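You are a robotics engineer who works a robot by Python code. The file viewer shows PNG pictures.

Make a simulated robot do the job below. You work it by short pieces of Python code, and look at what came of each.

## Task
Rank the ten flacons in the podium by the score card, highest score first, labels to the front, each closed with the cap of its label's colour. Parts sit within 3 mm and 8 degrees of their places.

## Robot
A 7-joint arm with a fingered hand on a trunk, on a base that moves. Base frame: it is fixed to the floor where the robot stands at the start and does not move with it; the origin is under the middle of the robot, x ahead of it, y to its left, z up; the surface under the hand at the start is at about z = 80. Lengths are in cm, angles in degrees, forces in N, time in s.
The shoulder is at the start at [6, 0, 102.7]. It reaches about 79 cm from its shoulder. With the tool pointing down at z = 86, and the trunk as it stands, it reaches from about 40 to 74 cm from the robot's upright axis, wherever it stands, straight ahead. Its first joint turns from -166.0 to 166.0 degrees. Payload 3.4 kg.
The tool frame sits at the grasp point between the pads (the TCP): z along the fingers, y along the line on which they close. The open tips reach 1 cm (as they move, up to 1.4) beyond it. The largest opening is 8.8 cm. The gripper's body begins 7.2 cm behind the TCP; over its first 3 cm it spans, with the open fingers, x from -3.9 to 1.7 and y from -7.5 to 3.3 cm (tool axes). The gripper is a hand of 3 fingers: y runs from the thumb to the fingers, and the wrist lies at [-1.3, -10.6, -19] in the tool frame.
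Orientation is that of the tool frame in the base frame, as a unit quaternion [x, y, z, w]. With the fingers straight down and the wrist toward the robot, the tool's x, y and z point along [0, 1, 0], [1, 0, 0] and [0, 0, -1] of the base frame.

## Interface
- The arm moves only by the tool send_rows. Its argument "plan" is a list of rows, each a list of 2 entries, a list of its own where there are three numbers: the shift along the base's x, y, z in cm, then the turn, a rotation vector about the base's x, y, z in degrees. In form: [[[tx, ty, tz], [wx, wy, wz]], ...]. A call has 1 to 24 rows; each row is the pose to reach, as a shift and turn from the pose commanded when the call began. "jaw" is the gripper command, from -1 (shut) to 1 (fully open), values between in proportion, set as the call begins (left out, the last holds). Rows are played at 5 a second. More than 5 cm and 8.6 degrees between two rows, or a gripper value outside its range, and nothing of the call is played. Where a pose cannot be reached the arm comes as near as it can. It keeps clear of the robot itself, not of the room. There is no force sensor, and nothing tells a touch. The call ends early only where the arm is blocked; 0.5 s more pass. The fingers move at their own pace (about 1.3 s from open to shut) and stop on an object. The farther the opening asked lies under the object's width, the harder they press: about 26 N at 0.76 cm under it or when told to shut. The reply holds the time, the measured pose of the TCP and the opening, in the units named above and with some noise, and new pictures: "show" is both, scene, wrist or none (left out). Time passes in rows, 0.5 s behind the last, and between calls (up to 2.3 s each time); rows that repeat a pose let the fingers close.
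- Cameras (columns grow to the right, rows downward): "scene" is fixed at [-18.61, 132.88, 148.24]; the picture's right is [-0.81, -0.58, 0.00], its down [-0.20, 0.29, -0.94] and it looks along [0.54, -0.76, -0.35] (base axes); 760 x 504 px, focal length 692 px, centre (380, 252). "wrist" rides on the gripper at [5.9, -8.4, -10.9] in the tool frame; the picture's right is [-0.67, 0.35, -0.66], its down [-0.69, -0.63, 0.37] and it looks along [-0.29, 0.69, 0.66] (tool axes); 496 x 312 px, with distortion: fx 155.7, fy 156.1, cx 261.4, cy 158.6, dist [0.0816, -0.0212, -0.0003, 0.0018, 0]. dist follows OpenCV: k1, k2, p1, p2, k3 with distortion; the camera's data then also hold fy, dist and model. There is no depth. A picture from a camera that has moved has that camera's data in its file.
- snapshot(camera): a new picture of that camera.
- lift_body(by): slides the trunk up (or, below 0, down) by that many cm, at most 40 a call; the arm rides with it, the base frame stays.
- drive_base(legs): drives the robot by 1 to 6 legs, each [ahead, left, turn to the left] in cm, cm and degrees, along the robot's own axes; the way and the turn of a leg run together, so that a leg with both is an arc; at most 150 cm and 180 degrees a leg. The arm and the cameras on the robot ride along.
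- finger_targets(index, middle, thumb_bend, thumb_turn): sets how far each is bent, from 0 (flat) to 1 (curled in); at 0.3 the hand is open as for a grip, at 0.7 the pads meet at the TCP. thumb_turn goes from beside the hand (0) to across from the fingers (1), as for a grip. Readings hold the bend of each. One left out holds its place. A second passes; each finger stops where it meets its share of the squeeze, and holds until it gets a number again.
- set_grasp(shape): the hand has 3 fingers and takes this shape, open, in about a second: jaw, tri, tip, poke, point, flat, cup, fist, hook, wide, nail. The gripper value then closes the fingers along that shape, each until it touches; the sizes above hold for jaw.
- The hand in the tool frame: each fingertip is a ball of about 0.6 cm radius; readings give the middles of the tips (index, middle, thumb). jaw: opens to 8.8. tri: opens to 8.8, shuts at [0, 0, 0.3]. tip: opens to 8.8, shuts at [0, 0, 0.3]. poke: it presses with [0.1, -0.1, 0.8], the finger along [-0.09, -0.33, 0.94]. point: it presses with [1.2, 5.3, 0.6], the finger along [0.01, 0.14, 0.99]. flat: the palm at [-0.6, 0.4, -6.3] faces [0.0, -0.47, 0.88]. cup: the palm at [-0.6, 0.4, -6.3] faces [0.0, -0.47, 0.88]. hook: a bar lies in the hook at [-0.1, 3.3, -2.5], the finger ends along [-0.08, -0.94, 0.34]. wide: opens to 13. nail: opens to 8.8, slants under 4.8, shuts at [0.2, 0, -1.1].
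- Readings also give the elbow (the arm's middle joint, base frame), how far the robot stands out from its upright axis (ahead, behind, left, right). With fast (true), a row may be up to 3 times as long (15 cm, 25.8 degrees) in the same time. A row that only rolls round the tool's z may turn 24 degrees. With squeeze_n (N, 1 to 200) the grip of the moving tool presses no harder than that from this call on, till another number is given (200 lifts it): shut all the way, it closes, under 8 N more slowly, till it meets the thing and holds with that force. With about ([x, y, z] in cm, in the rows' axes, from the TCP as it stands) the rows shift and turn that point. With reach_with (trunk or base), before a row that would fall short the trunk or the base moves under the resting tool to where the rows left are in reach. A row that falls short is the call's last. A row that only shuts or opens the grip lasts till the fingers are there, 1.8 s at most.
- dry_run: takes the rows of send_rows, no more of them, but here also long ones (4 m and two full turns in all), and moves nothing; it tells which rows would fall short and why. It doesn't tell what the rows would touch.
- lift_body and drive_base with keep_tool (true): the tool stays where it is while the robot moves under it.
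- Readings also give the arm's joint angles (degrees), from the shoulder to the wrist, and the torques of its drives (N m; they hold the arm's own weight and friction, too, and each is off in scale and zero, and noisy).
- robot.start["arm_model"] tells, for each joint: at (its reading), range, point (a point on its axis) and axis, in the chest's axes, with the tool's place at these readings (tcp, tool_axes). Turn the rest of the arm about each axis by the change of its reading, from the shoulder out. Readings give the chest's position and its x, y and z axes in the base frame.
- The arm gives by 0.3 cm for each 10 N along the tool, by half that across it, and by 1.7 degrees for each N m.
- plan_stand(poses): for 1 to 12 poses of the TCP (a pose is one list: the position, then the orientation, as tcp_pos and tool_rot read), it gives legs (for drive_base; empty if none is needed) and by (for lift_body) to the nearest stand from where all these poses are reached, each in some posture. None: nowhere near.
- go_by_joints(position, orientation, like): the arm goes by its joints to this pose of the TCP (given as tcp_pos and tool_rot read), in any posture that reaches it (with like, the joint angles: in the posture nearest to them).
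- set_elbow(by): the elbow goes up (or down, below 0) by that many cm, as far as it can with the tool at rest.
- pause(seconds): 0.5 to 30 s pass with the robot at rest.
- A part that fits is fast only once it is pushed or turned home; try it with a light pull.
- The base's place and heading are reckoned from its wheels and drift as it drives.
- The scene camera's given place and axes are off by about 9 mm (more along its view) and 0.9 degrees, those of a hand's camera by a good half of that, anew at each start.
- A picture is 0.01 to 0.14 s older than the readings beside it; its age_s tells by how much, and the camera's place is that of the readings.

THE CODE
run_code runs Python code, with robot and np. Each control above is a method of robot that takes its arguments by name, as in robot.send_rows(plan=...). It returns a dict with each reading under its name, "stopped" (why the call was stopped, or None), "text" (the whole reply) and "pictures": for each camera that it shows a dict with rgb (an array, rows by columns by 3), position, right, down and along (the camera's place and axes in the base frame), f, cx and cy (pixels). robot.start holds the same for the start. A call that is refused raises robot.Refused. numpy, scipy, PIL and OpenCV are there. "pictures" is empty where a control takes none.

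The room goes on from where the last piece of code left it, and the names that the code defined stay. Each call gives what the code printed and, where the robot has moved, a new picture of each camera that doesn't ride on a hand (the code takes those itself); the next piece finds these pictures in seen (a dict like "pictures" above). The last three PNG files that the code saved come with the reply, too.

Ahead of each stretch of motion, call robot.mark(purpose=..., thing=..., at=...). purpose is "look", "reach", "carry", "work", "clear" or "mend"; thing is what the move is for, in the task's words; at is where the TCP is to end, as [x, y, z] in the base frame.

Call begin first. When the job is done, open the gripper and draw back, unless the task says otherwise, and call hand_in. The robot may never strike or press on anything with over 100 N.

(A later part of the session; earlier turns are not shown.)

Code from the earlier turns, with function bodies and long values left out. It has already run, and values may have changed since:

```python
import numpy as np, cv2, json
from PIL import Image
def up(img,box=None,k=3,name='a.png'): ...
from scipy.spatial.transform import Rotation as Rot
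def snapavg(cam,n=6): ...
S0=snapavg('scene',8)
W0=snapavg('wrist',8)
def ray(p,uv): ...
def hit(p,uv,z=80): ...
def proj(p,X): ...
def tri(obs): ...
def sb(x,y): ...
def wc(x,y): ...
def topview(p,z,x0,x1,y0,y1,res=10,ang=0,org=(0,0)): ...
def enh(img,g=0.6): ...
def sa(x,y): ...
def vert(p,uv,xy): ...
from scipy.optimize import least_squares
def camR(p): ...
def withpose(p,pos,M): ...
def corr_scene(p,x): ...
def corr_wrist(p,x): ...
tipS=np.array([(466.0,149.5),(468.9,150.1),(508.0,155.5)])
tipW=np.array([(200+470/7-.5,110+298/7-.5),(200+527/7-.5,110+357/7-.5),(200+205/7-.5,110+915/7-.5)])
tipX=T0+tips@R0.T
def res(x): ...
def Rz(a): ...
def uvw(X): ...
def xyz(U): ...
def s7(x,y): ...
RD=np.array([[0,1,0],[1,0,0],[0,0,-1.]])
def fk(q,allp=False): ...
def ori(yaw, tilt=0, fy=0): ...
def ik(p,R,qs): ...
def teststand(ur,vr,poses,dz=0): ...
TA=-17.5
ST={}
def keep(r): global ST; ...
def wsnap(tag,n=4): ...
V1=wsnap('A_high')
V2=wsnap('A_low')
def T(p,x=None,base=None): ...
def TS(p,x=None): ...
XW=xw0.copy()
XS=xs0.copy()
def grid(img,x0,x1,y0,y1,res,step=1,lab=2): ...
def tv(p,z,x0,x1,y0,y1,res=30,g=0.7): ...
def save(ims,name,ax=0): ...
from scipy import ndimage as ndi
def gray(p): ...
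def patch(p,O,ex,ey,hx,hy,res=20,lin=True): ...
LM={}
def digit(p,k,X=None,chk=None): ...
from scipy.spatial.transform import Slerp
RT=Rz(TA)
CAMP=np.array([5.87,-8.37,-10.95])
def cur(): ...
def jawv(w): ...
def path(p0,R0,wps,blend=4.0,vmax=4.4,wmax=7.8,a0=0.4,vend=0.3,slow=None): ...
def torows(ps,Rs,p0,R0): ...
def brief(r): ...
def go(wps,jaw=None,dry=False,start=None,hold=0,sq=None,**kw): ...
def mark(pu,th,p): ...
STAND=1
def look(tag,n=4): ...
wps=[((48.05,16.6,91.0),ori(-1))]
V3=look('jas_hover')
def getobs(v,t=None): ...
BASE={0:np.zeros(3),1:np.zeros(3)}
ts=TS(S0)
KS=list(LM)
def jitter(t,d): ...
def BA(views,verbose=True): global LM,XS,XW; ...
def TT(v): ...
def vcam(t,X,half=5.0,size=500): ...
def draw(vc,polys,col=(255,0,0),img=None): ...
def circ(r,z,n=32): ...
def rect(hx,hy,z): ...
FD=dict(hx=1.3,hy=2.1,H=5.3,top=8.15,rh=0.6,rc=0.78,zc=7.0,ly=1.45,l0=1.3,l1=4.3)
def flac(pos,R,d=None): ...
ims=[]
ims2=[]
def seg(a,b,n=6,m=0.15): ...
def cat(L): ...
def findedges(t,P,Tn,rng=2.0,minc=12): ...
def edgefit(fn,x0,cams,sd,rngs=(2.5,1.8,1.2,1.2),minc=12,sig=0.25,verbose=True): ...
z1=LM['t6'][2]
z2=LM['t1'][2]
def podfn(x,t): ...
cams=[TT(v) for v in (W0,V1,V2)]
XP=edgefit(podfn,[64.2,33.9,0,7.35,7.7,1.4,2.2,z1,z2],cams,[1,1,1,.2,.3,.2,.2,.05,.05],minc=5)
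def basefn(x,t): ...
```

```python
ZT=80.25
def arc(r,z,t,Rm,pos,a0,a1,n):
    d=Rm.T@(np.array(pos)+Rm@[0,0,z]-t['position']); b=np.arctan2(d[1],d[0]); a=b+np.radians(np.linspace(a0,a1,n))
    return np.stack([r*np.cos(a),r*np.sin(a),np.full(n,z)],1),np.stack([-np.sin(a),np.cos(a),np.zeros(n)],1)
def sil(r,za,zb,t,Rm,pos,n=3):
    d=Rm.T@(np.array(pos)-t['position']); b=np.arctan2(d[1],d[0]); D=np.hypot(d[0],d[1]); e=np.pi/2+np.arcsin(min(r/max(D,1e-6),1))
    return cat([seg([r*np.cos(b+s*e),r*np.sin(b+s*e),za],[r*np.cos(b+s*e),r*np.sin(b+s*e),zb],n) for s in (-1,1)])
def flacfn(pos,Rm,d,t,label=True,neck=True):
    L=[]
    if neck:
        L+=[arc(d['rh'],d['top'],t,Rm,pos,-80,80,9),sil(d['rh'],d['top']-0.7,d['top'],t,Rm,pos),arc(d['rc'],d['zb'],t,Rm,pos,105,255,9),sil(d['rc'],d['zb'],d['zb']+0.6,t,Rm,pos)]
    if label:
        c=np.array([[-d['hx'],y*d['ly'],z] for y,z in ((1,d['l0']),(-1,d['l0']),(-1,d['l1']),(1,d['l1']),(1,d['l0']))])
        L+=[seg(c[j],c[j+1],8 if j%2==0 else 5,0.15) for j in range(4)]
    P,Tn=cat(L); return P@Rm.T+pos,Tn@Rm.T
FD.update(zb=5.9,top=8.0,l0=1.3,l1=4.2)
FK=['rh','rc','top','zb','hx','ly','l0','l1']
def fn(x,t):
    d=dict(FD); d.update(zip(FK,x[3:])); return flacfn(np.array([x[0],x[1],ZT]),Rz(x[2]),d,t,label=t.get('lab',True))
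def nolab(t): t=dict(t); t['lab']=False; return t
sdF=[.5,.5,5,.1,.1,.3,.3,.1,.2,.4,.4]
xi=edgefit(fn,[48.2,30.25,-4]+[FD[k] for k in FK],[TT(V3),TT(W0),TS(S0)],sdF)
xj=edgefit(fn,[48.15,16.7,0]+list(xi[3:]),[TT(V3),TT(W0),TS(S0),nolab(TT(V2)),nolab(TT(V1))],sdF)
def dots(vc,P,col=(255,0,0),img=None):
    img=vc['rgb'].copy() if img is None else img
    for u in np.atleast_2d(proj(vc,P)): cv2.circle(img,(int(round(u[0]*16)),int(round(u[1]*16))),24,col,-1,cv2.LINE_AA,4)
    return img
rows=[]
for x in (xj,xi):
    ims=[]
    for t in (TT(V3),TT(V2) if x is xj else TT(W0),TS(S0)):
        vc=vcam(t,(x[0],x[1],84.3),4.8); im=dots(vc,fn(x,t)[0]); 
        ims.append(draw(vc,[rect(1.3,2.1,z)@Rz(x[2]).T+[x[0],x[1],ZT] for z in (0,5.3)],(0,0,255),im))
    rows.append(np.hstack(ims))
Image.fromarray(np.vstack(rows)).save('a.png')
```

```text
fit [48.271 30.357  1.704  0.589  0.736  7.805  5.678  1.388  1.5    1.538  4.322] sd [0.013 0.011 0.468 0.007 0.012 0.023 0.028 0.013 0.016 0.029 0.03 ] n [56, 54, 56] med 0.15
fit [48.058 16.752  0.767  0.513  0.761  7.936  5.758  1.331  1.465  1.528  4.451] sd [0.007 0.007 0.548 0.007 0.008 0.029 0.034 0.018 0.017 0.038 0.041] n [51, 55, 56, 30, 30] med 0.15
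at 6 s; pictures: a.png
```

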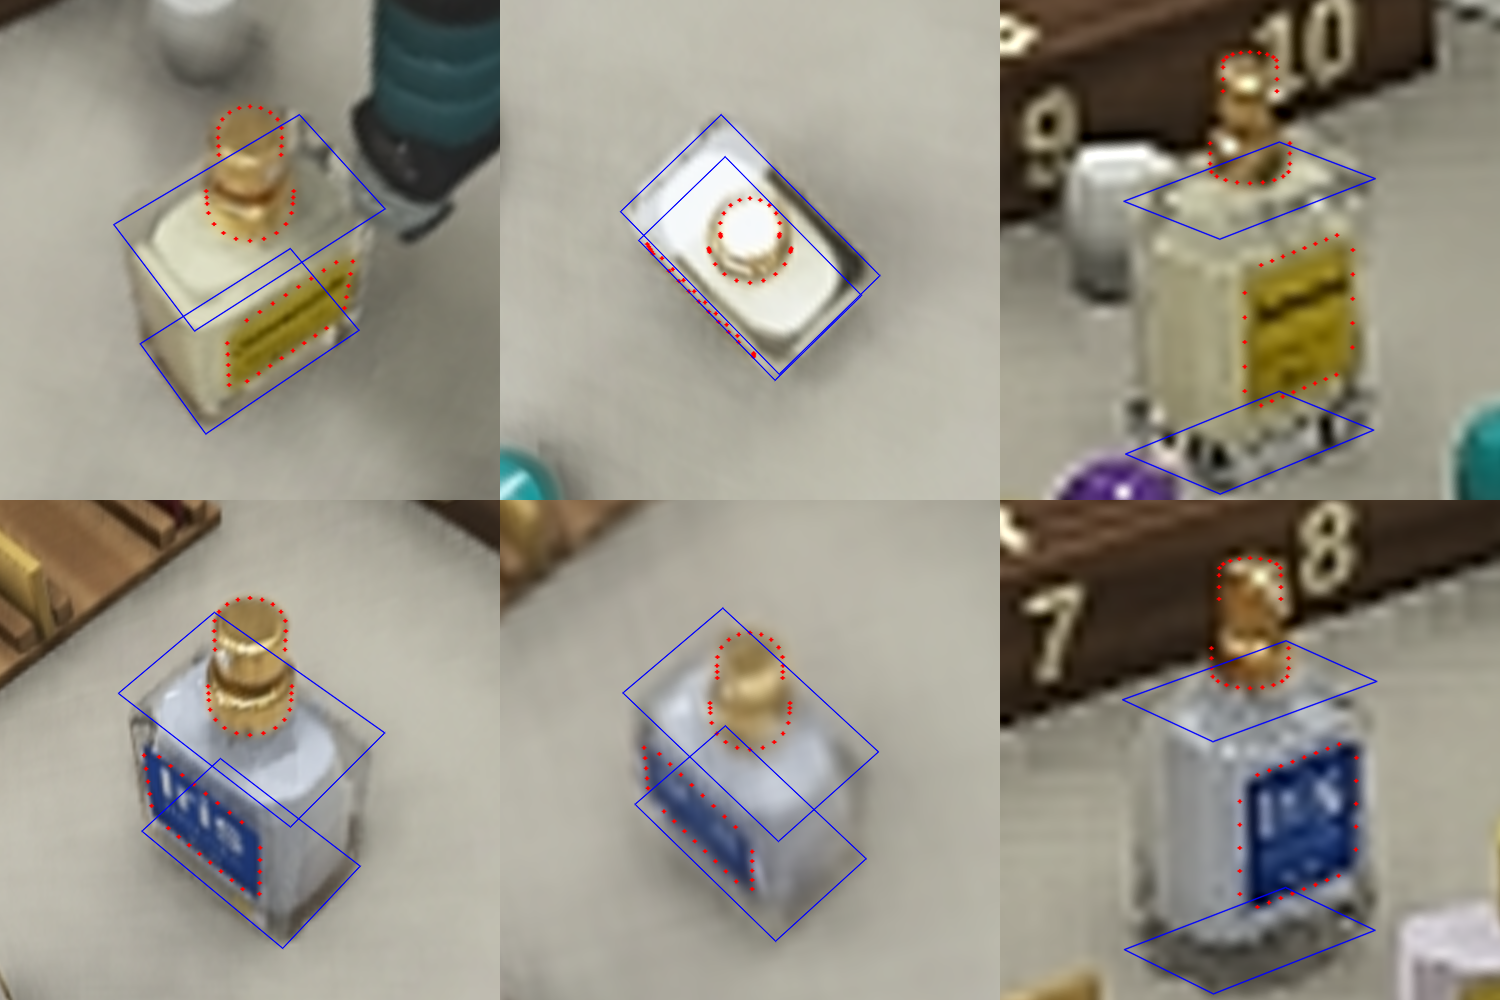

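```python
FD.update(rh=0.56,rc=0.75,top=7.87,zb=5.72,hx=1.35,ly=1.48,l0=1.53,l1=4.38)
def grip(jaw,sq=None,n=1):
    a={} if sq is None else {'squeeze_n':sq}
    r=keep(robot.send_rows(plan=[[[0,0,0],[0,0,0]]]*n,jaw=jaw,**a)); brief(r); print('  tips',r['fingertips'],'bend',r['bend']); return r
go([((48.13,16.89,84.45),ori(0))],vmax=3)
V4=look('jas_pre')
grip(-1,12)
V5=look('jas_grip')
ims=[]
for v in (V4,V5):
    t=TT(v); vc=vcam(t,(48.08,16.74,84),5,700); ims.append(dots(vc,flacfn(np.array([48.08,16.74,ZT]),Rz(0),FD,t)[0]))
    print(t['position'])
Image.fromarray(np.hstack(ims)).save('a.png')
```

```text
t 7.3 tcp [48.046 16.785 84.68 ] ypr [-0.571 -0.211 -0.295] w 5.69 q [6.4, -13.2, 18.4, 139.9, -14.5, 16.9, 26.0] trunk [-41.0, 18.0]
  ! ["joints allow a turn about the tool's z of: [190.0, 0.0]"]
t 9.4 tcp [48.046 16.785 84.67 ] ypr [-0.571 -0.186 -0.135] w 1.88 q [6.4, -13.2, 18.5, 139.9, -14.5, 16.8, 26.0] trunk [-41.0, 18.0]
  ! ["joints allow a turn about the tool's z of: [190.0, 0.0]"]
  tips [[0.46, 1.35, 0.48], [-0.92, 1.52, 0.31], [-0.04, -2.0, 0.36]] bend [0.62, 0.62, 0.59, 1.0]
[39.648 22.54  95.838]
[39.645 22.549 95.828]
at 9 s; pictures: scene, a.png
```

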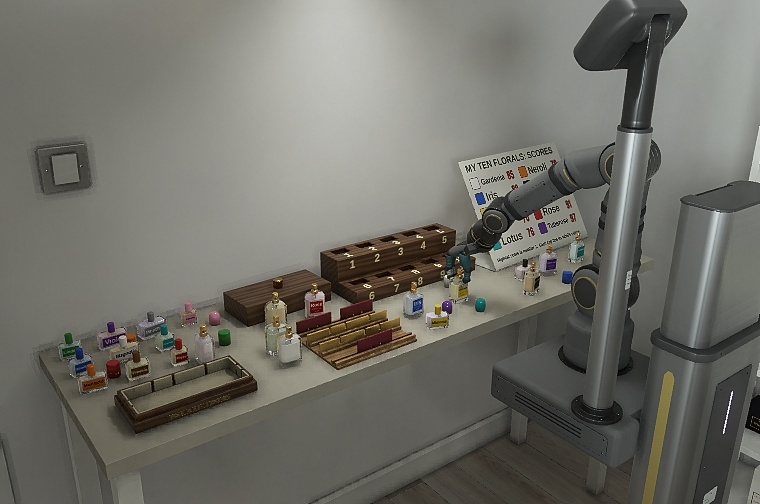

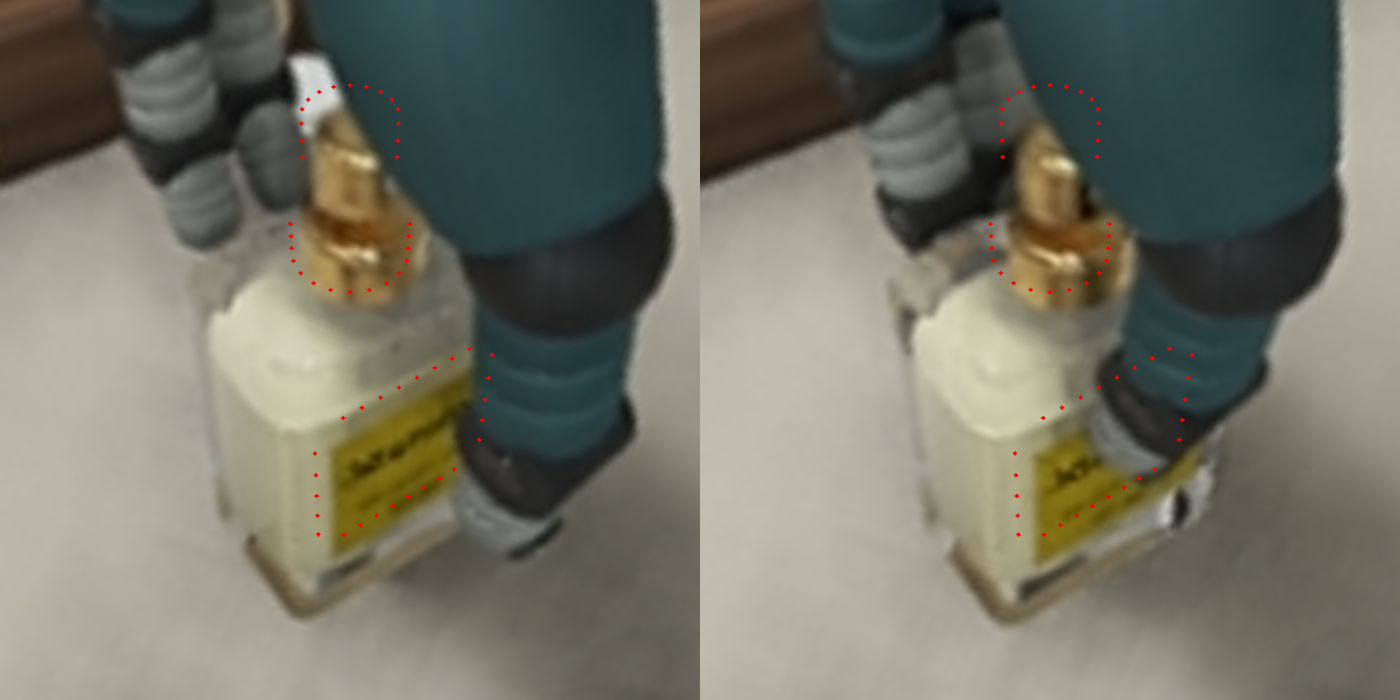

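```python
def tcpof(v):
    Rc=np.array([[-0.6713,0.3462,-0.6553],[-0.6835,-0.631,0.367],[-0.2865,0.6943,0.6602]]).T
    U,_,Vt=np.linalg.svd(Rc); Rc=U@Vt
    R=camR(v)@Rc.T; return RT.T@(v['position']-R@CAMP),RT.T@R
for v in (V1,V2,V3,V4,V5):
    p,R=tcpof(v); print(v['tag'],p,uvw(v['rd']['tcp_pos']),Rot.from_matrix(R@RD.T).as_euler('ZYX',degrees=True))
def reg(v,sp=0.25,sr=0.4,verbose=True,keys=None):
    """register one view on the podium digits"""
    for it in range(2):
        getobs(v,TT(v))
        if keys is not None: v['obs']={k:o for k,o in v['obs'].items() if k in keys}
        if not v['obs']: print('no digits'); return
        t0=T(v,XW,BASE.get(v['stand'])); L=np.array([LM[k] for k in v['obs']]); O=np.array(list(v['obs'].values()))
        f=lambda j: np.r_[((np.atleast_2d(proj(jitter(t0,j),L))-O)/0.12).ravel(),j[:3]/sp,j[3:]/sr]
        s=least_squares(f,v.get('jit',np.zeros(6)),loss='soft_l1'); v['jit']=s.x
    if verbose: print(v['tag'],'jit',s.x,'sd',np.sqrt(np.diag(np.linalg.inv(s.jac.T@s.jac))),list(v['obs']),'rms',np.sqrt(np.mean(s.fun[:-6]**2)).round(2))
reg(V4); reg(V5)
ims=[]
for v in (V4,V5):
    t=TT(v); vc=vcam(t,(48.08,16.74,84),5,600); ims.append(dots(vc,flacfn(np.array([48.08,16.74,ZT]),Rz(0),FD,t)[0]))
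Image.fromarray(np.hstack(ims)).save('a.png')
up(V5['rgb'],None,2.5,'b.png')
```

```text
A_high [ 54.291   8.716 115.545] [ 54.205   8.692 115.51 ] [ 0.29  -0.035 -0.097]
A_low [ 54.183   8.748 106.675] [ 54.204   8.796 106.68 ] [ 0.222 -0.081 -0.132]
jas_hover [48.124 16.635 90.989] [48.15  16.524 90.73 ] [-0.716  0.321  0.039]
jas_pre [47.954 16.747 84.766] [48.046 16.785 84.68 ] [-0.296 -0.138 -0.348]
jas_grip [47.954 16.759 84.757] [48.046 16.785 84.67 ] [-0.297 -0.156 -0.334]
jas_pre jit [0.189 0.077 0.125 0.042 0.029 0.042] sd [0.039 0.082 0.079 0.124 0.181 0.152] ['t6', 'f6', 't7', 'f2', 'f7', 't8', 'f3', 'f8'] rms 0.73
jas_grip jit [0.183 0.075 0.125 0.029 0.031 0.035] sd [0.038 0.082 0.077 0.125 0.177 0.152] ['t6', 'f6', 't7', 'f2', 'f7', 't8', 'f3', 'f8'] rms 0.76
at 9 s; pictures: a.png, b.png
```

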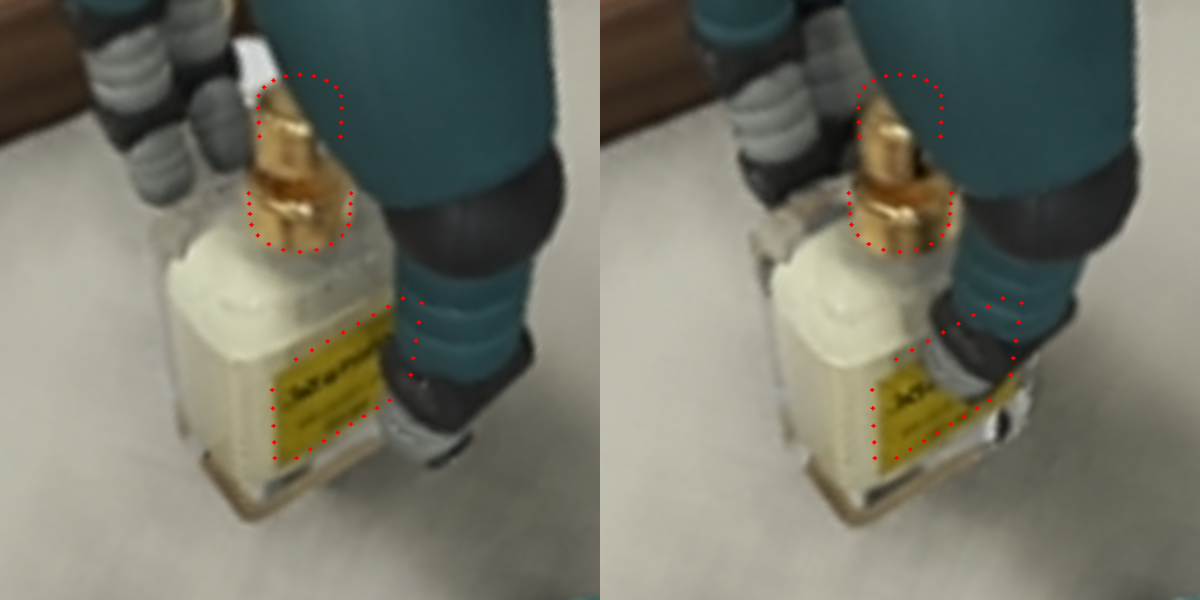

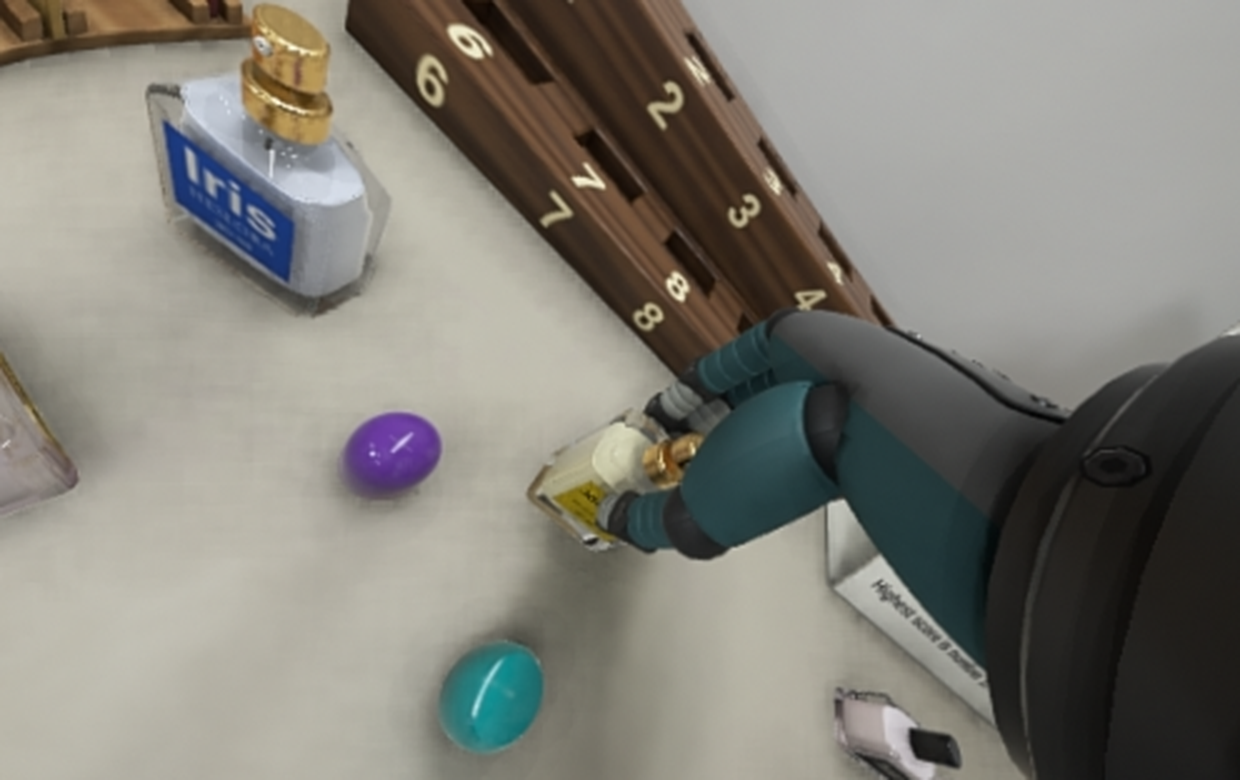

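```python
CMD=[np.array([48.1,16.86,84.8]),Rot.from_euler('ZYX',[-0.2,-0.15,-0.2],degrees=True).as_matrix()@RD]
_go=go
def go(wps,jaw=None,dry=False,**kw):
    r=_go(wps,jaw=jaw,dry=dry,start=(CMD[0],CMD[1]),**kw)
    if dry: return
    if r['stopped'] or 'short' in r['text']:
        print(r['text']); CMD[0],CMD[1]=cur()
    else:
        CMD[0]=np.array(wps[-1][0],float); Rs=[w[1] for w in wps if w[1] is not None]
        if Rs: CMD[1]=Rs[-1]
    return r
def pocket(n):
    i=(n-1)%5; top=n<=5
    return np.array([(71.90 if top else 64.10)-0.0137*i,33.88-7.35*i,89.2 if top else 83.8])
P2=pocket(2)
wps=[((48.1,16.86,91),None),((63,23.3,97),ori(0)),(P2+[0.1,0.1,7.3],None),(P2+[0.1,0.1,5.4],None)]
go(wps,dry=True)
mark('carry','Jasmine flacon',P2+[0.1,0.1,3.35])
go(wps)
V6=look('jas_over'); print(ST['fingertips'])
reg(V6)
up(V6['rgb'],None,2.5,'b.png')
t=TT(V6); vc=vcam(t,P2+[0,0,3],6,800); Image.fromarray(draw(vc,[rect(1.42,2.24,0)+P2])).save('a.png')
```

```text
10 rows; every row is in reach
t 12.6 tcp [71.896 26.643 94.36 ] ypr [-0.066  0.025  0.16 ] w 1.77 q [-8.1, 39.2, 18.2, 55.5, -28.5, 53.2, 29.4] trunk [-41.0, 18.0]
  ! ["joints allow a turn about the tool's z of: [40.0, -50.0]"]
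[[0.46, 1.35, 0.48], [-0.82, 1.41, 0.42], [-0.04, -2.0, 0.36]]
jas_over jit [-0.127 -0.104 -0.002  0.088  0.084 -0.104] sd [0.112 0.112 0.078 0.335 0.38  0.12 ] ['t1', 't2', 't3'] rms 2.58
at 13 s; pictures: scene, b.png, a.png
```

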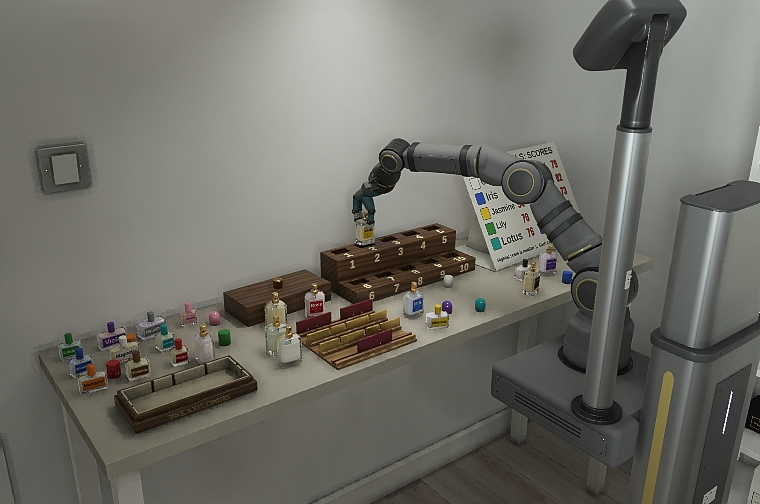

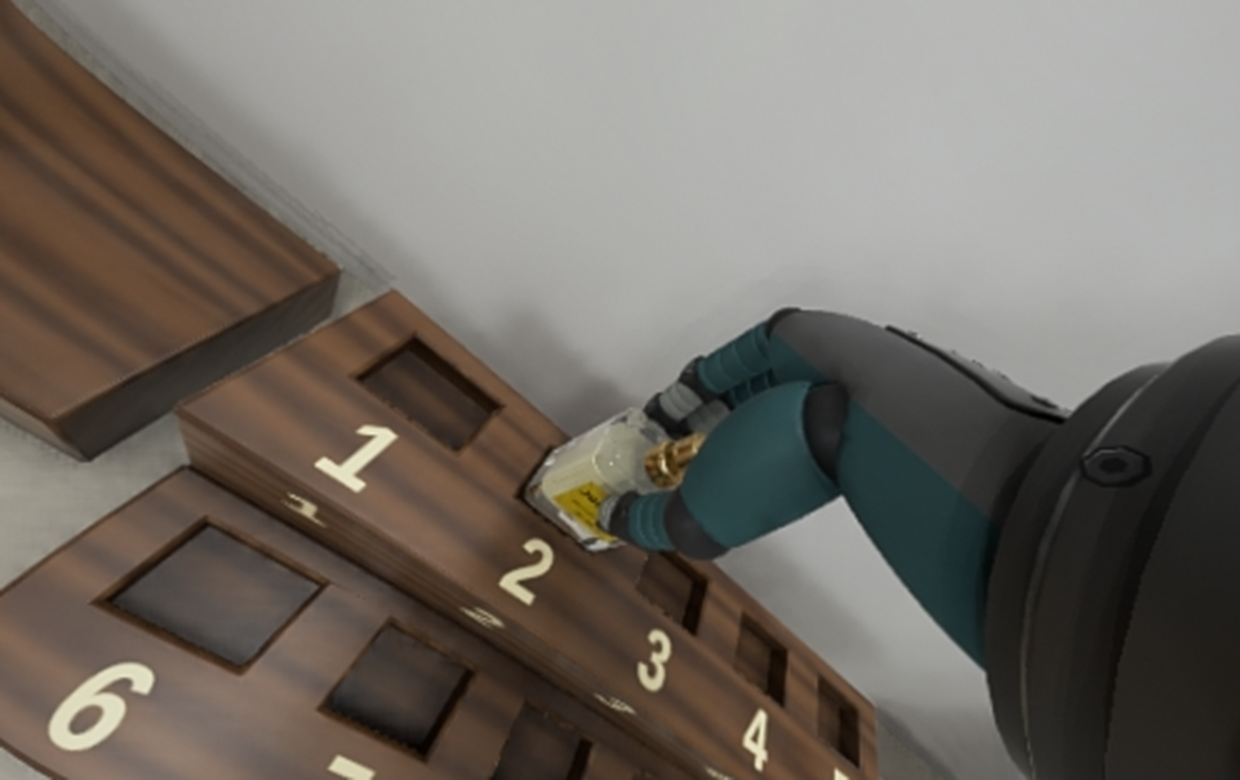

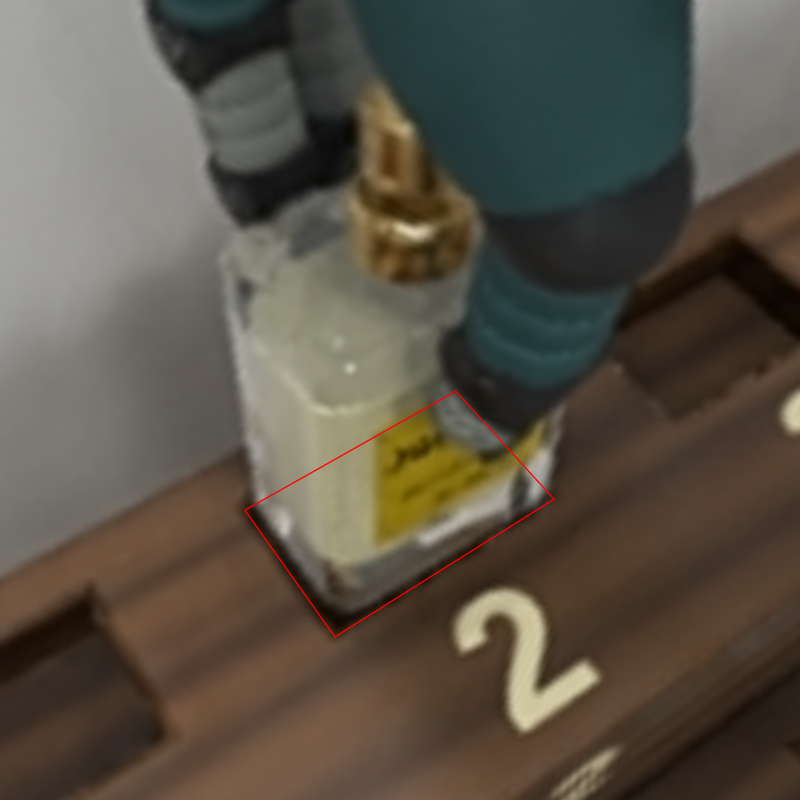

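```python
def digit(p,k,X=None):
    X=(LM[k] if X is None else X).copy()
    ex=[1,0,0] if k[0]=='t' else [0,0,1]
    d=X-p['position']; d/=np.linalg.norm(d)
    if d@p['along']<0.45 or abs(d@np.cross(ex,[0,1,0]))<0.25: return None
    if k[0]=='f' and d[0]<0: return None
    for it in range(2):
        im,P,uv=patch(p,X,ex,[0,1,0],1.55 if k[0]=='t' else 1.35,2.2 if k[1:]=='10' else 1.5,lin=False)
        im=(im/255.)**GAM
        H,W=p['rgb'].shape[:2]
        if uv[...,0].min()<1 or uv[...,1].min()<1 or uv[...,0].max()>W-2 or uv[...,1].max()>H-2: return None
        g=im[...,1]; bg=np.percentile(g,35); top=np.percentile(g,98)
        if top<1.4**GAM*bg: return None
        m=g>bg+0.45*(top-bg); lab,nl=ndi.label(m)
        pxc=20/np.sqrt(abs(np.cross(uv[1,0]-uv[0,0],uv[0,1]-uv[0,0])))/20   # patch px per image px
        m2=ndi.distance_transform_edt(~m)<max(2.5,1.6*pxc)
        if (~m2).sum()<50: return None
        bg=np.median(g[~m2]); w=np.clip(g-bg,0,None)*m2
        w=np.minimum(w,top-bg)
        bord=np.concatenate([im[0],im[-1],im[:,0],im[:,-1]])
        if it==1 and (np.mean(bord[:,0]<1.02**GAM*bord[:,2])>0.04 or np.mean(bord[:,1]>bg+0.5*(top-bg))>0.02): return None
        X=(P*w[...,None]).sum((0,1))/w.sum()
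    return proj(p,X),w.sum()/(top-bg)/400
import inspect,warnings; warnings.filterwarnings('ignore')
def BA(views,verbose=True,sp=0.09,sr=0.17):
    global XW,XS,LM
    stands=sorted({v['stand'] for v in views}-{1}); ns=len(stands); nv=len(views)
    def un(x):
        b={1:np.zeros(3)}
        for i,s in enumerate(stands): b[s]=x[12+3*i:15+3*i]
        o=12+3*ns
        return x[:6],x[6:12],b,x[o:o+60].reshape(20,3),x[o+60:].reshape(nv,6)
    def f(x):
        xw,xs,b,L,J=un(x); r=[xw[:3]/0.35,xw[3:]/0.4,xs[:3]/0.8,xs[3:]/0.6,(J[:,:3]/sp).ravel(),(J[:,3:]/sr).ravel()]
        for s in stands: r.append(b[s]/[2,2,2])
        for v,j in zip(views,J):
            if not v['obs']: continue
            t=jitter(T(v,xw,b[v['stand']]),j); idx=[KS.index(k) for k in v['obs']]
            r.append(((np.atleast_2d(proj(t,L[idx]))-np.array(list(v['obs'].values())))/0.15).ravel())
        idx=[KS.index(k) for k in S0['obs']]
        r.append(((proj(TS(S0,xs),L[idx])-np.array(list(S0['obs'].values())))/0.25).ravel())
        r.append(((proj(corr_scene(S0,xs),tipX)-tipS)/1.5).ravel())
        r.append(((proj(corr_wrist(W0,xw),tipX)-tipW)/2).ravel())
        for g in (range(1,6),range(6,11)):
            z=L[[KS.index(f't{i}') for i in g],2]; r.append((z-z.mean())/0.01)
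            q=L[[KS.index(f'f{i}') for i in g]]; r.append(np.diff(q[:,0],2)/0.02); r.append((q[:,2]-q[:,2].mean())/0.15)
        r.append((L-L0).ravel()/2)
        return np.concatenate(r)
    L0=np.array([LM[k] for k in KS])
    x=np.r_[XW,XS,np.ravel([BASE.get(s,np.zeros(3)) for s in stands]),L0.ravel(),np.ravel([v.get('jit',np.zeros(6)) for v in views])]
    s=least_squares(f,x,loss='soft_l1',max_nfev=12); xw,xs,b,L,J=un(s.x)
    XW,XS=xw,xs; BASE.update(b); LM={k:L[i] for i,k in enumerate(KS)}
    cov=np.linalg.inv(s.jac.T@s.jac)
    print('XW',XW,'sd',np.sqrt(np.diag(cov))[:6],'base',b,'cost',round(s.cost,1))
    for v,j in zip(views,J):
        v['jit']=j
        if verbose and v['obs']:
            t=TT(v); e=proj(t,[LM[k] for k in v['obs']])-np.array(list(v['obs'].values())); print(' ',v['tag'],j,len(v['obs']),np.sqrt(np.mean(e**2)).round(2))
AV=[W0,V1,V2,V3,V4,V6]
for GAM in (2.2,1.0):
    for v in AV: getobs(v,TT(v))
    S0['obs']={k:digit(TS(S0),k)[0] for k in LM if k[0]=='f' and digit(TS(S0),k) is not None}
    BA(AV)
print(list(V6['obs']),LM['t1'],LM['t6'])
save([tv(TT(V6),LM['t1'][2],66,76,8,39,48),tv(TT(V6),LM['t6'][2],58,68,8,39,48)],'a.png')
```

```text
XW [ 0.275  0.045 -0.06  -0.163 -0.088  0.874] sd [0.114 0.124 0.202 0.212 0.179 0.188] base {1: array([0., 0., 0.]), 0: array([0.089, 0.331, 0.291])} cost 18.5
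  start [ 0.     0.001 -0.002 -0.054  0.018  0.003] 20 0.06
  A_high [-0.022 -0.013  0.026 -0.022 -0.011 -0.046] 19 0.07
  A_low [ 0.043 -0.015  0.007  0.031 -0.047  0.038] 20 0.04
  jas_hover [-0.042 -0.03  -0.006 -0.026  0.006 -0.052] 12 0.03
  jas_pre [ 0.139  0.045  0.04   0.051 -0.059  0.018] 8 0.03
  jas_over [-0.106 -0.017 -0.048  0.041  0.097 -0.043] 3 0.06
XW [ 0.273  0.054 -0.061 -0.146 -0.076  0.857] sd [0.114 0.124 0.202 0.211 0.179 0.189] base {1: array([0., 0., 0.]), 0: array([0.076, 0.306, 0.303])} cost 17.4
  start [ 0.     0.001  0.001 -0.034  0.017  0.003] 20 0.06
  A_high [-0.026 -0.01   0.031 -0.031 -0.012 -0.05 ] 18 0.06
  A_low [ 0.042 -0.016  0.007  0.018 -0.056  0.048] 20 0.04
  jas_hover [-0.04  -0.034 -0.01  -0.032  0.01  -0.054] 12 0.04
  jas_pre [ 0.148  0.04   0.039  0.045 -0.05   0.014] 8 0.04
  jas_over [-0.109 -0.014 -0.052  0.056  0.099 -0.043] 3 0.05
['t1', 't2', 't3'] [68.507 33.967 89.166] [60.791 33.951 83.784]
at 13 s; pictures: a.png
```

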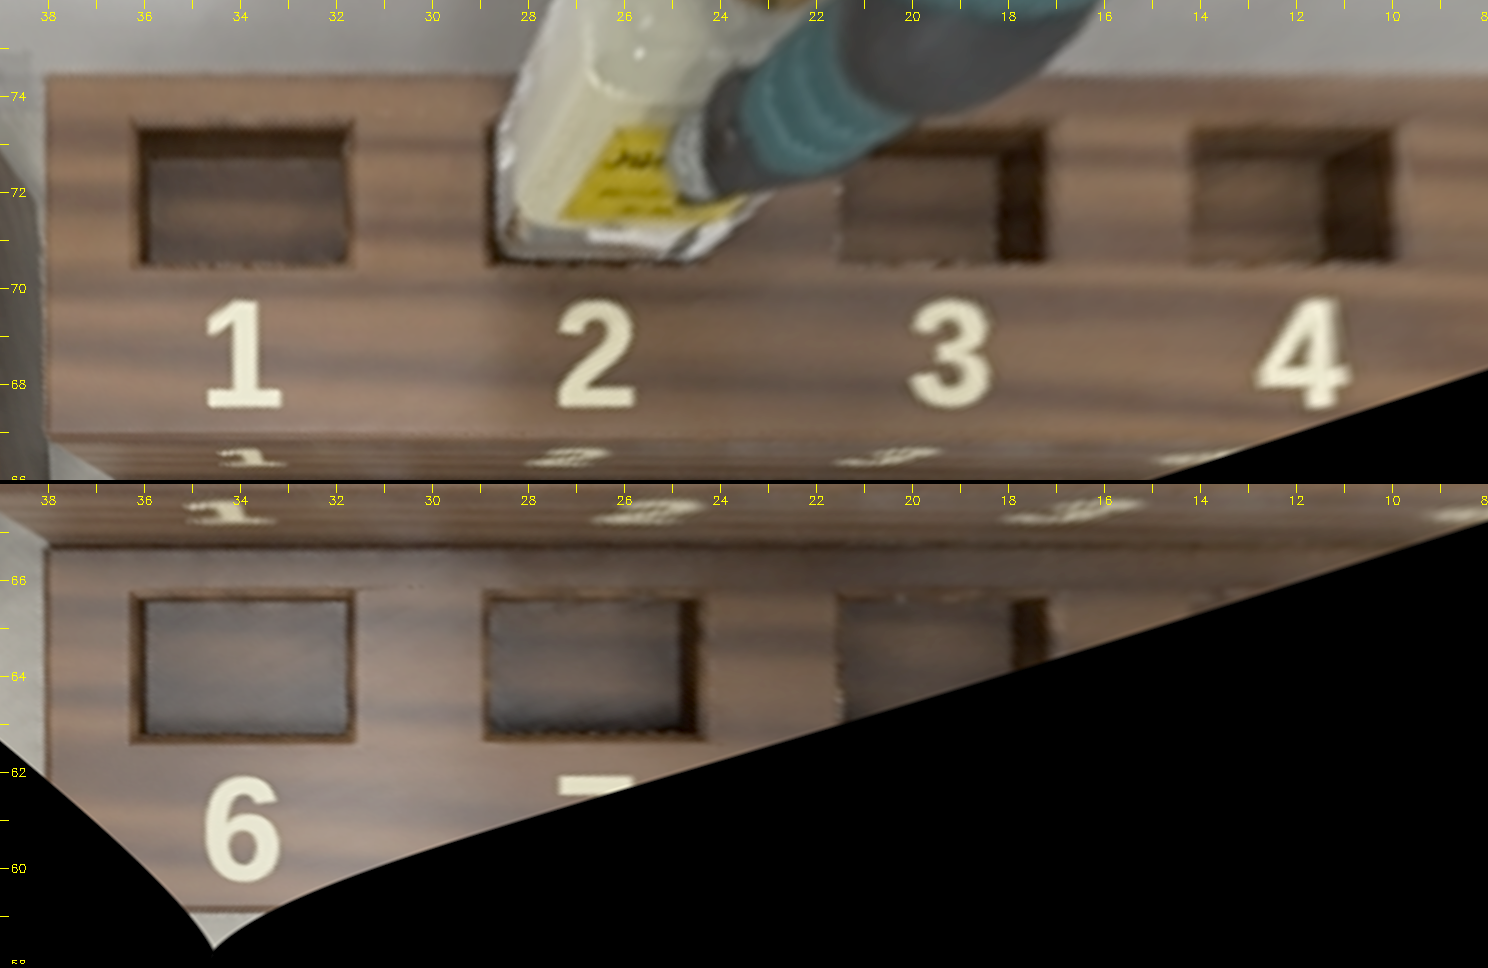

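```python
print(np.array([LM[f't{i}'] for i in range(1,11)]))
def pocket(n):
    i=(n-1)%5; top=n<=5
    return np.array([(71.95 if top else 64.19)-0.008*i,33.95-7.35*i,LM['t1'][2] if top else LM['t6'][2]])
ZT=80.22
def labelfn(pos,Rm,d,parts):
    L=[]
    def pt(y,z): return [-d['hx'],y*d['ly'],z]
    for p in parts:
        if p=='L': L.append(seg(pt(1,d['l0']),pt(1,d['l1']),8,0.12))
        if p=='R': L.append(seg(pt(-1,d['l0']),pt(-1,d['l1']),8,0.12))
        if p=='B': L.append(seg(pt(1,d['l0']),pt(-1,d['l0']),10,0.08))
        if p=='T': L.append(seg(pt(1,d['l1']),pt(-1,d['l1']),10,0.08))
        if p=='b': L.append(seg(pt(0.9,d['l0']),pt(-0.15,d['l0']),8,0.0))
        if p=='t': L.append(seg(pt(0.88,d['l1']),pt(0.7,d['l1']),2,0.0))
        if p=='u': L.append(seg(pt(0.88,d['l1']),pt(-0.3,d['l1']),6,0.0))
    P,Tn=cat(L); return P@Rm.T+pos,Tn@Rm.T
def neckfn(pos,Rm,d,t,mode):
    if mode=='full': return flacfn(pos,Rm,d,t,label=False)
    s1=sil(d['rc'],d['zb'],d['zb']+0.7,t,Rm,pos); s2=sil(d['rh'],d['top']-0.9,d['top']-0.2,t,Rm,pos)
    P,Tn=cat([arc(d['rc'],d['zb'],t,Rm,pos,100,245,10),(s1[0][3:],s1[1][3:]),(s2[0][3:],s2[1][3:])]); return P@Rm.T+pos,Tn@Rm.T
def spec(t,lab,neck): t=dict(t); t['L']=lab; t['N']=neck; return t
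def model(pos,Rm,d,t):
    L=[]
    if t['L']: L.append(labelfn(pos,Rm,d,t['L']))
    if t['N']: L.append(neckfn(pos,Rm,d,t,t['N']))
    return cat(L)
def fn(x,t):
    d=dict(FD); d.update(zip(FK,x[3:])); return model(np.array([x[0],x[1],ZT]),Rz(x[2]),d,t)
sdF=[.5,.5,5,.05,.05,.1,.1,.05,.1,.1,.1]
reg(V5,verbose=False)
xi=edgefit(fn,[48.27,30.35,1]+[FD[k] for k in FK],[spec(TT(V3),'LRBT','full'),spec(TT(W0),'LRBT','full'),spec(TT(V4),'LRBT','full')],sdF,rngs=(2,1.2,1,1))
xj=edgefit(fn,[48.07,16.75,0]+list(xi[3:]),[spec(TT(V3),'LRBT','full'),spec(TT(W0),'','full'),spec(TT(V2),'','full'),spec(TT(V1),'','full'),spec(TT(V4),'Lbu','part')],sdF,rngs=(1.2,1,1))
FDj=dict(FD); FDj.update(zip(FK,xj[3:]))
def rel(t,pos,Rm): M=camR(t); return M.T@(pos-t['position']),M.T@Rm
def absol(t,r): M=camR(t); return t['position']+M@r[0],M@r[1]
def inhand(t,r0,d,gz=4.1,sd=(.12,.12,.04,1.5,1.5,1.5),rngs=(2,1.2,1,1),verbose=True):
    p0,R0_=absol(t,r0); g=p0+R0_@[0,0,gz]
    def pose(x):
        R=Rot.from_rotvec(np.radians(x[3:])).as_matrix()@R0_; return g+x[:3]-R@[0,0,gz],R
    x=edgefit(lambda x,t: model(*pose(x),d,t),np.zeros(6),[t],sd,rngs=rngs,verbose=verbose)
    return pose(x)
rj=rel(TT(V4),np.array([xj[0],xj[1],ZT]),Rz(xj[2]))
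ims=[]
for v in (V4,V5,V6):
    t=spec(TT(v),'Lbt','part'); p,R=inhand(t,rj,FDj); print(v['tag'],p,np.degrees(Rot.from_matrix(R).as_rotvec()))
    vc=vcam(t,p+[0,0,3.3],4.5,520); im=dots(vc,model(p,R,FDj,t)[0]); ims.append(draw(vc,[rect(1.3,2.1,0)@R.T+p],(0,0,255),im))
print(pocket(2))
Image.fromarray(np.hstack(ims)).save('a.png')
```

```text
[[68.507 33.967 89.166]
 [68.545 26.572 89.166]
 [68.633 19.122 89.167]
 [68.625 11.746 89.166]
 [68.714  4.464 89.166]
 [60.791 33.951 83.784]
 [61.1   26.53  83.785]
 [60.853 19.168 83.783]
 [60.9   11.78  83.784]
 [60.854  4.32  83.784]]
fit [48.204 30.337  2.17   0.595  0.754  7.785  5.667  1.396  1.497  1.529  4.316] sd [0.014 0.013 0.281 0.005 0.005 0.019 0.023 0.009 0.009 0.027 0.025] n [66, 64, 62] med 0.12
fit [48.053 16.683  1.208  0.514  0.765  7.908  5.712  1.373  1.511  1.571  4.315] sd [0.006 0.005 0.493 0.006 0.006 0.031 0.018 0.017 0.018 0.038 0.03 ] n [59, 29, 30, 30, 34] med 0.11
fit [-0.001  0.011 -0.002  0.472 -0.095  0.317] sd [0.025 0.024 0.038 0.524 0.282 0.708] n [30] med 0.07
jas_pre [48.059 16.728 80.218] [ 0.471 -0.1    1.525]
fit [-0.129  0.032 -0.003  0.631  0.317  0.285] sd [0.025 0.024 0.039 0.609 0.293 0.766] n [31] med 0.07
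jas_grip [47.889 16.772 80.232] [0.612 0.374 1.458]
fit [-0.14   0.005 -0.001  1.248  0.395  0.217] sd [0.025 0.024 0.039 0.619 0.312 0.751] n [28] med 0.08
jas_over [71.699 26.731 89.916] [1.725 0.546 1.716]
[71.942 26.6   89.166]
at 13 s; pictures: a.png
```

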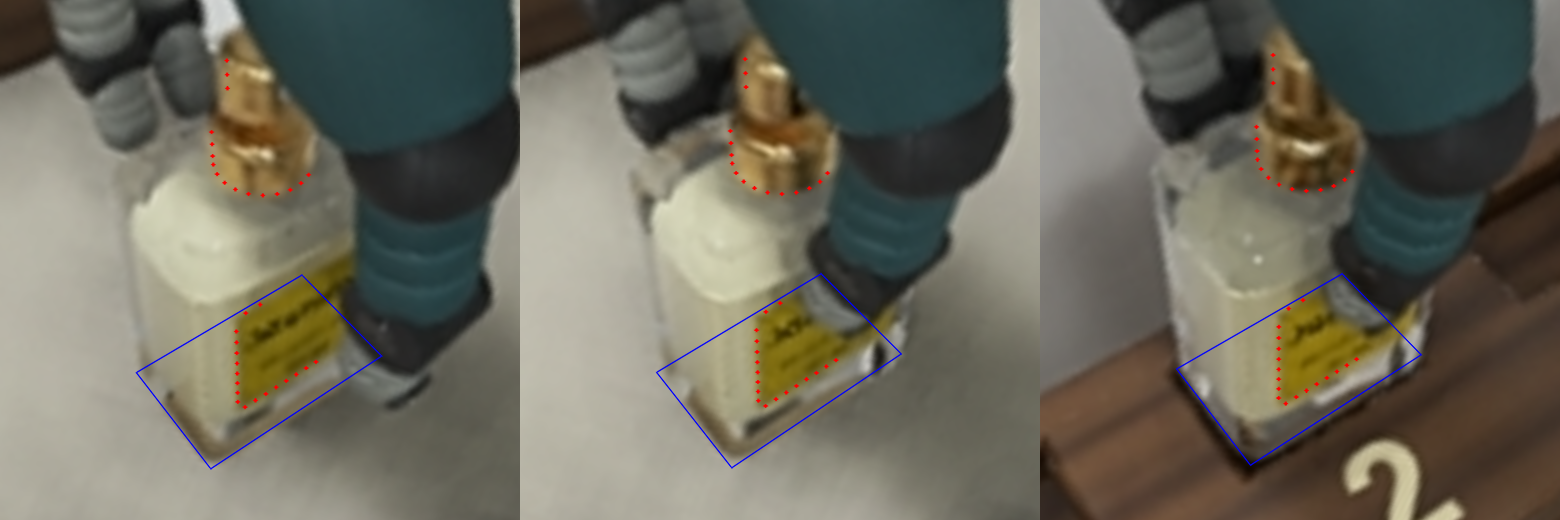

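```python
def aim(p,R,pt,Rt):
    """commanded TCP pose that brings the held thing from (p,R) to (pt,Rt)"""
    D=Rt@R.T; return np.array(pt)+D@(CMD[0]-p),D@CMD[1]
pj=np.array([71.69,26.69,89.92]); Rj=Rot.from_rotvec(np.radians([1.25,0.6,1.3])).as_matrix()
P2=pocket(2)
a=aim(pj,Rj,P2+[0,0,0.45],np.eye(3)); b=aim(pj,Rj,P2+[0,0,-1.25],np.eye(3))
print(a[0],b[0])
go([a,b],vmax=0.7,wmax=3,blend=0.2,a0=0.6,vend=0.6)
V7=look('jas_in'); reg(V7); print(ST['fingertips'])
t=spec(TT(V7),'Lbt','part'); p,R=inhand(t,rj,FDj,sd=(.15,.15,.15,1.5,1.5,1.5)); print(p,np.degrees(Rot.from_matrix(R).as_rotvec()))
vc=vcam(t,p+[0,0,3.3],4.5,600); im=dots(vc,model(p,R,FDj,t)[0]); im=draw(vc,[rect(1.58,2.34,0)+P2],(0,0,255),im)
S=snapavg('scene',4); vs=vcam(TS(S),P2+[0,0,3],6,600)
Image.fromarray(np.hstack([im,dots(vs,model(P2-[0,0,1.2],np.eye(3),FDj,spec(TS(S),'LRB','full'))[0])])).save('a.png')
```

```text
[72.189 26.636 94.299] [72.189 26.636 92.599]
t 13.8 tcp [72.162 26.496 92.41 ] ypr [-1.3   -0.572 -0.973] w 1.77 q [-9.3, 39.5, 16.2, 58.7, -30.6, 50.1, 32.7] trunk [-41.0, 18.0]
  ! ["joints allow a turn about the tool's z of: [40.0, -60.0]"]
jas_in jit [-0.094  0.014 -0.046  0.202  0.071  0.081] sd [0.097 0.09  0.073 0.306 0.381 0.113] ['t1', 't2', 't3'] rms 1.1
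[[0.46, 1.35, 0.48], [-0.82, 1.41, 0.42], [-0.04, -2.0, 0.36]]
fit [-0.132  0.014  0.004  1.052  0.309  0.693] sd [0.066 0.047 0.108 0.913 0.475 1.004] n [31] med 0.1
[71.966 26.58  87.855] [ 0.451 -0.041  1.154]
at 14 s; pictures: scene, a.png
```

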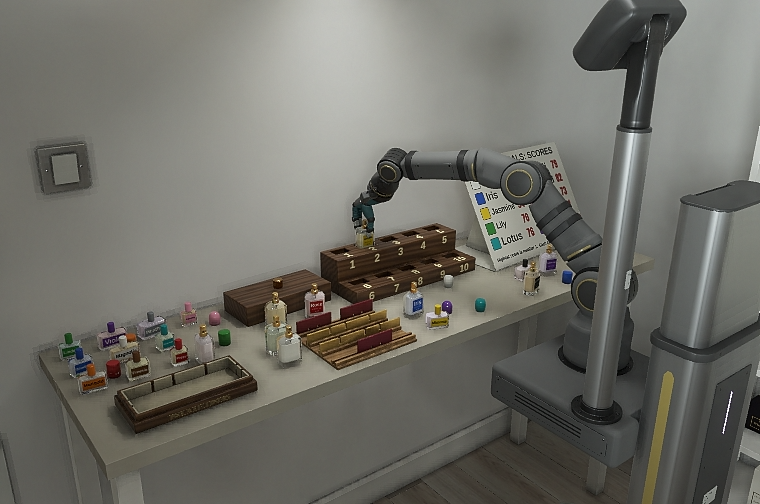

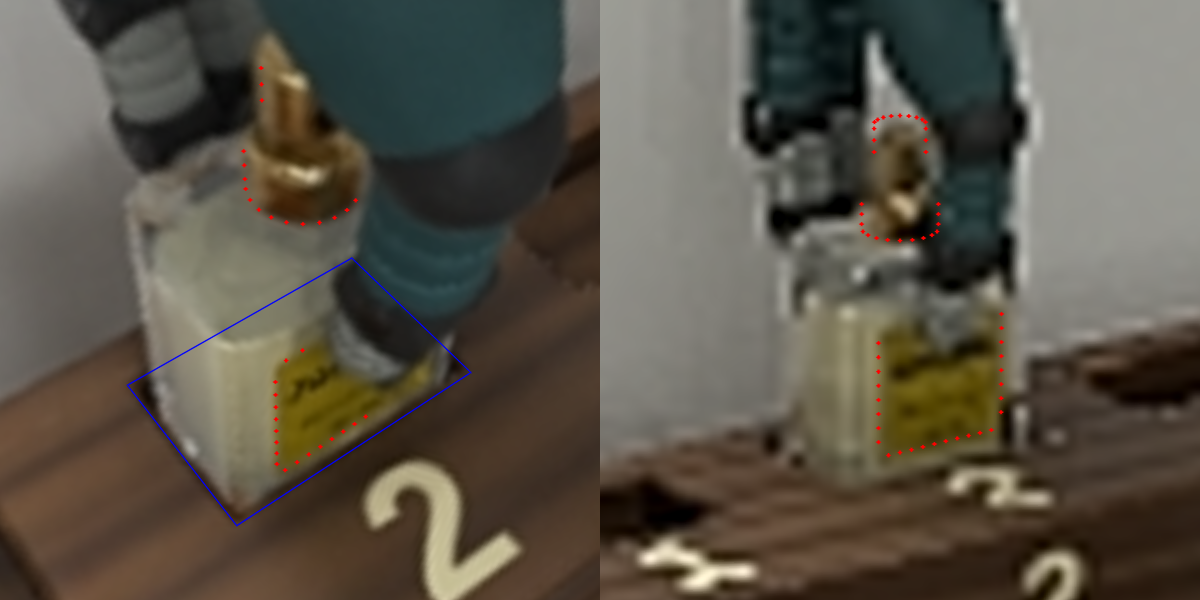

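```python
def release(thing,w,up_to,wait=2,extra=None):
    p0,R0_=CMD[0].copy(),CMD[1].copy(); tgt=np.r_[p0[:2],up_to]
    wps=[(tgt,None)]+(extra or [])
    mark('clear',thing,wps[-1][0])
    ps,Rs=path(p0,R0_,wps,vmax=3.0,a0=0.25,vend=0.5,blend=1.5)
    rows=[[[0,0,0],[0,0,0]]]*wait+torows(ps,Rs,p0,R0_)
    r=keep(robot.send_rows(plan=rows,jaw=jawv(w))); brief(r)
    if r['stopped'] or 'short' in r['text']: CMD[0],CMD[1]=cur()
    else:
        CMD[0]=np.array(wps[-1][0],float); CMD[1]=Rs[-1]
release('Jasmine flacon',5.2,97.4)
V8=look('jas_done')
GI=np.array([48.2+0.2,30.34+0.12,84.6])
wps=[((60,29,97),None),(GI+[0,0,8.5],ori(2)),(GI,None)]
go(wps,dry=True)
mark('reach','Iris flacon',GI)
go(wps,blend=3,vend=0.2)
V9=look('iris_pre'); reg(V8); reg(V9)
FDi=dict(FD); FDi.update(zip(FK,xi[3:]))
t=spec(TT(V9),'Lbu','part'); pi_=np.array([xi[0],xi[1],ZT]); vc=vcam(t,pi_+[0,0,3.5],4.8,600); im=dots(vc,model(pi_,Rz(xi[2]),FDi,t)[0])
t=spec(TT(V8),'LRBT','full'); xx=edgefit(lambda x,t: model(x[:3],Rz(x[3]),FDj,t),np.r_[P2-[0,0,1.3],0],[t],[.2,.2,.3,2]); vc=vcam(t,P2+[0,0,3],4.8,600)
Image.fromarray(np.hstack([im,dots(vc,model(xx[:3],Rz(xx[3]),FDj,t)[0])])).save('a.png')
```

```text
t 16.5 tcp [72.113 26.554 97.19 ] ypr [-1.14  -0.571 -0.974] w 5.01 q [-10.0, 40.2, 17.2, 48.6, -28.8, 58.8, 28.4] trunk [-41.0, 18.0]
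  ! ["joints allow a turn about the tool's z of: [30.0, -50.0]"]
10 rows; every row is in reach
t 19.4 tcp [48.515 30.364 84.37 ] ypr [1.974 0.182 0.139] w 5.01 q [-15.2, 1.2, 22.5, 126.6, -46.9, 29.1, 72.9] trunk [-41.0, 18.0]
  ! ["joints allow a turn about the tool's z of: [160.0, -10.0]"]
jas_done jit [ 0.056 -0.002  0.042  0.078 -0.052 -0.007] sd [0.12  0.061 0.063 0.169 0.357 0.056] ['t1', 't2', 't3', 't4'] rms 0.63
iris_pre jit [-0.149  0.013  0.03   0.143  0.019 -0.13 ] sd [0.071 0.14  0.158 0.32  0.296 0.227] ['t6', 'f1', 'f6'] rms 0.45
fit [71.823 26.632 88.025  1.371] sd [0.046 0.041 0.093 0.5  ] n [65] med 0.19
at 19 s; pictures: scene, a.png
```

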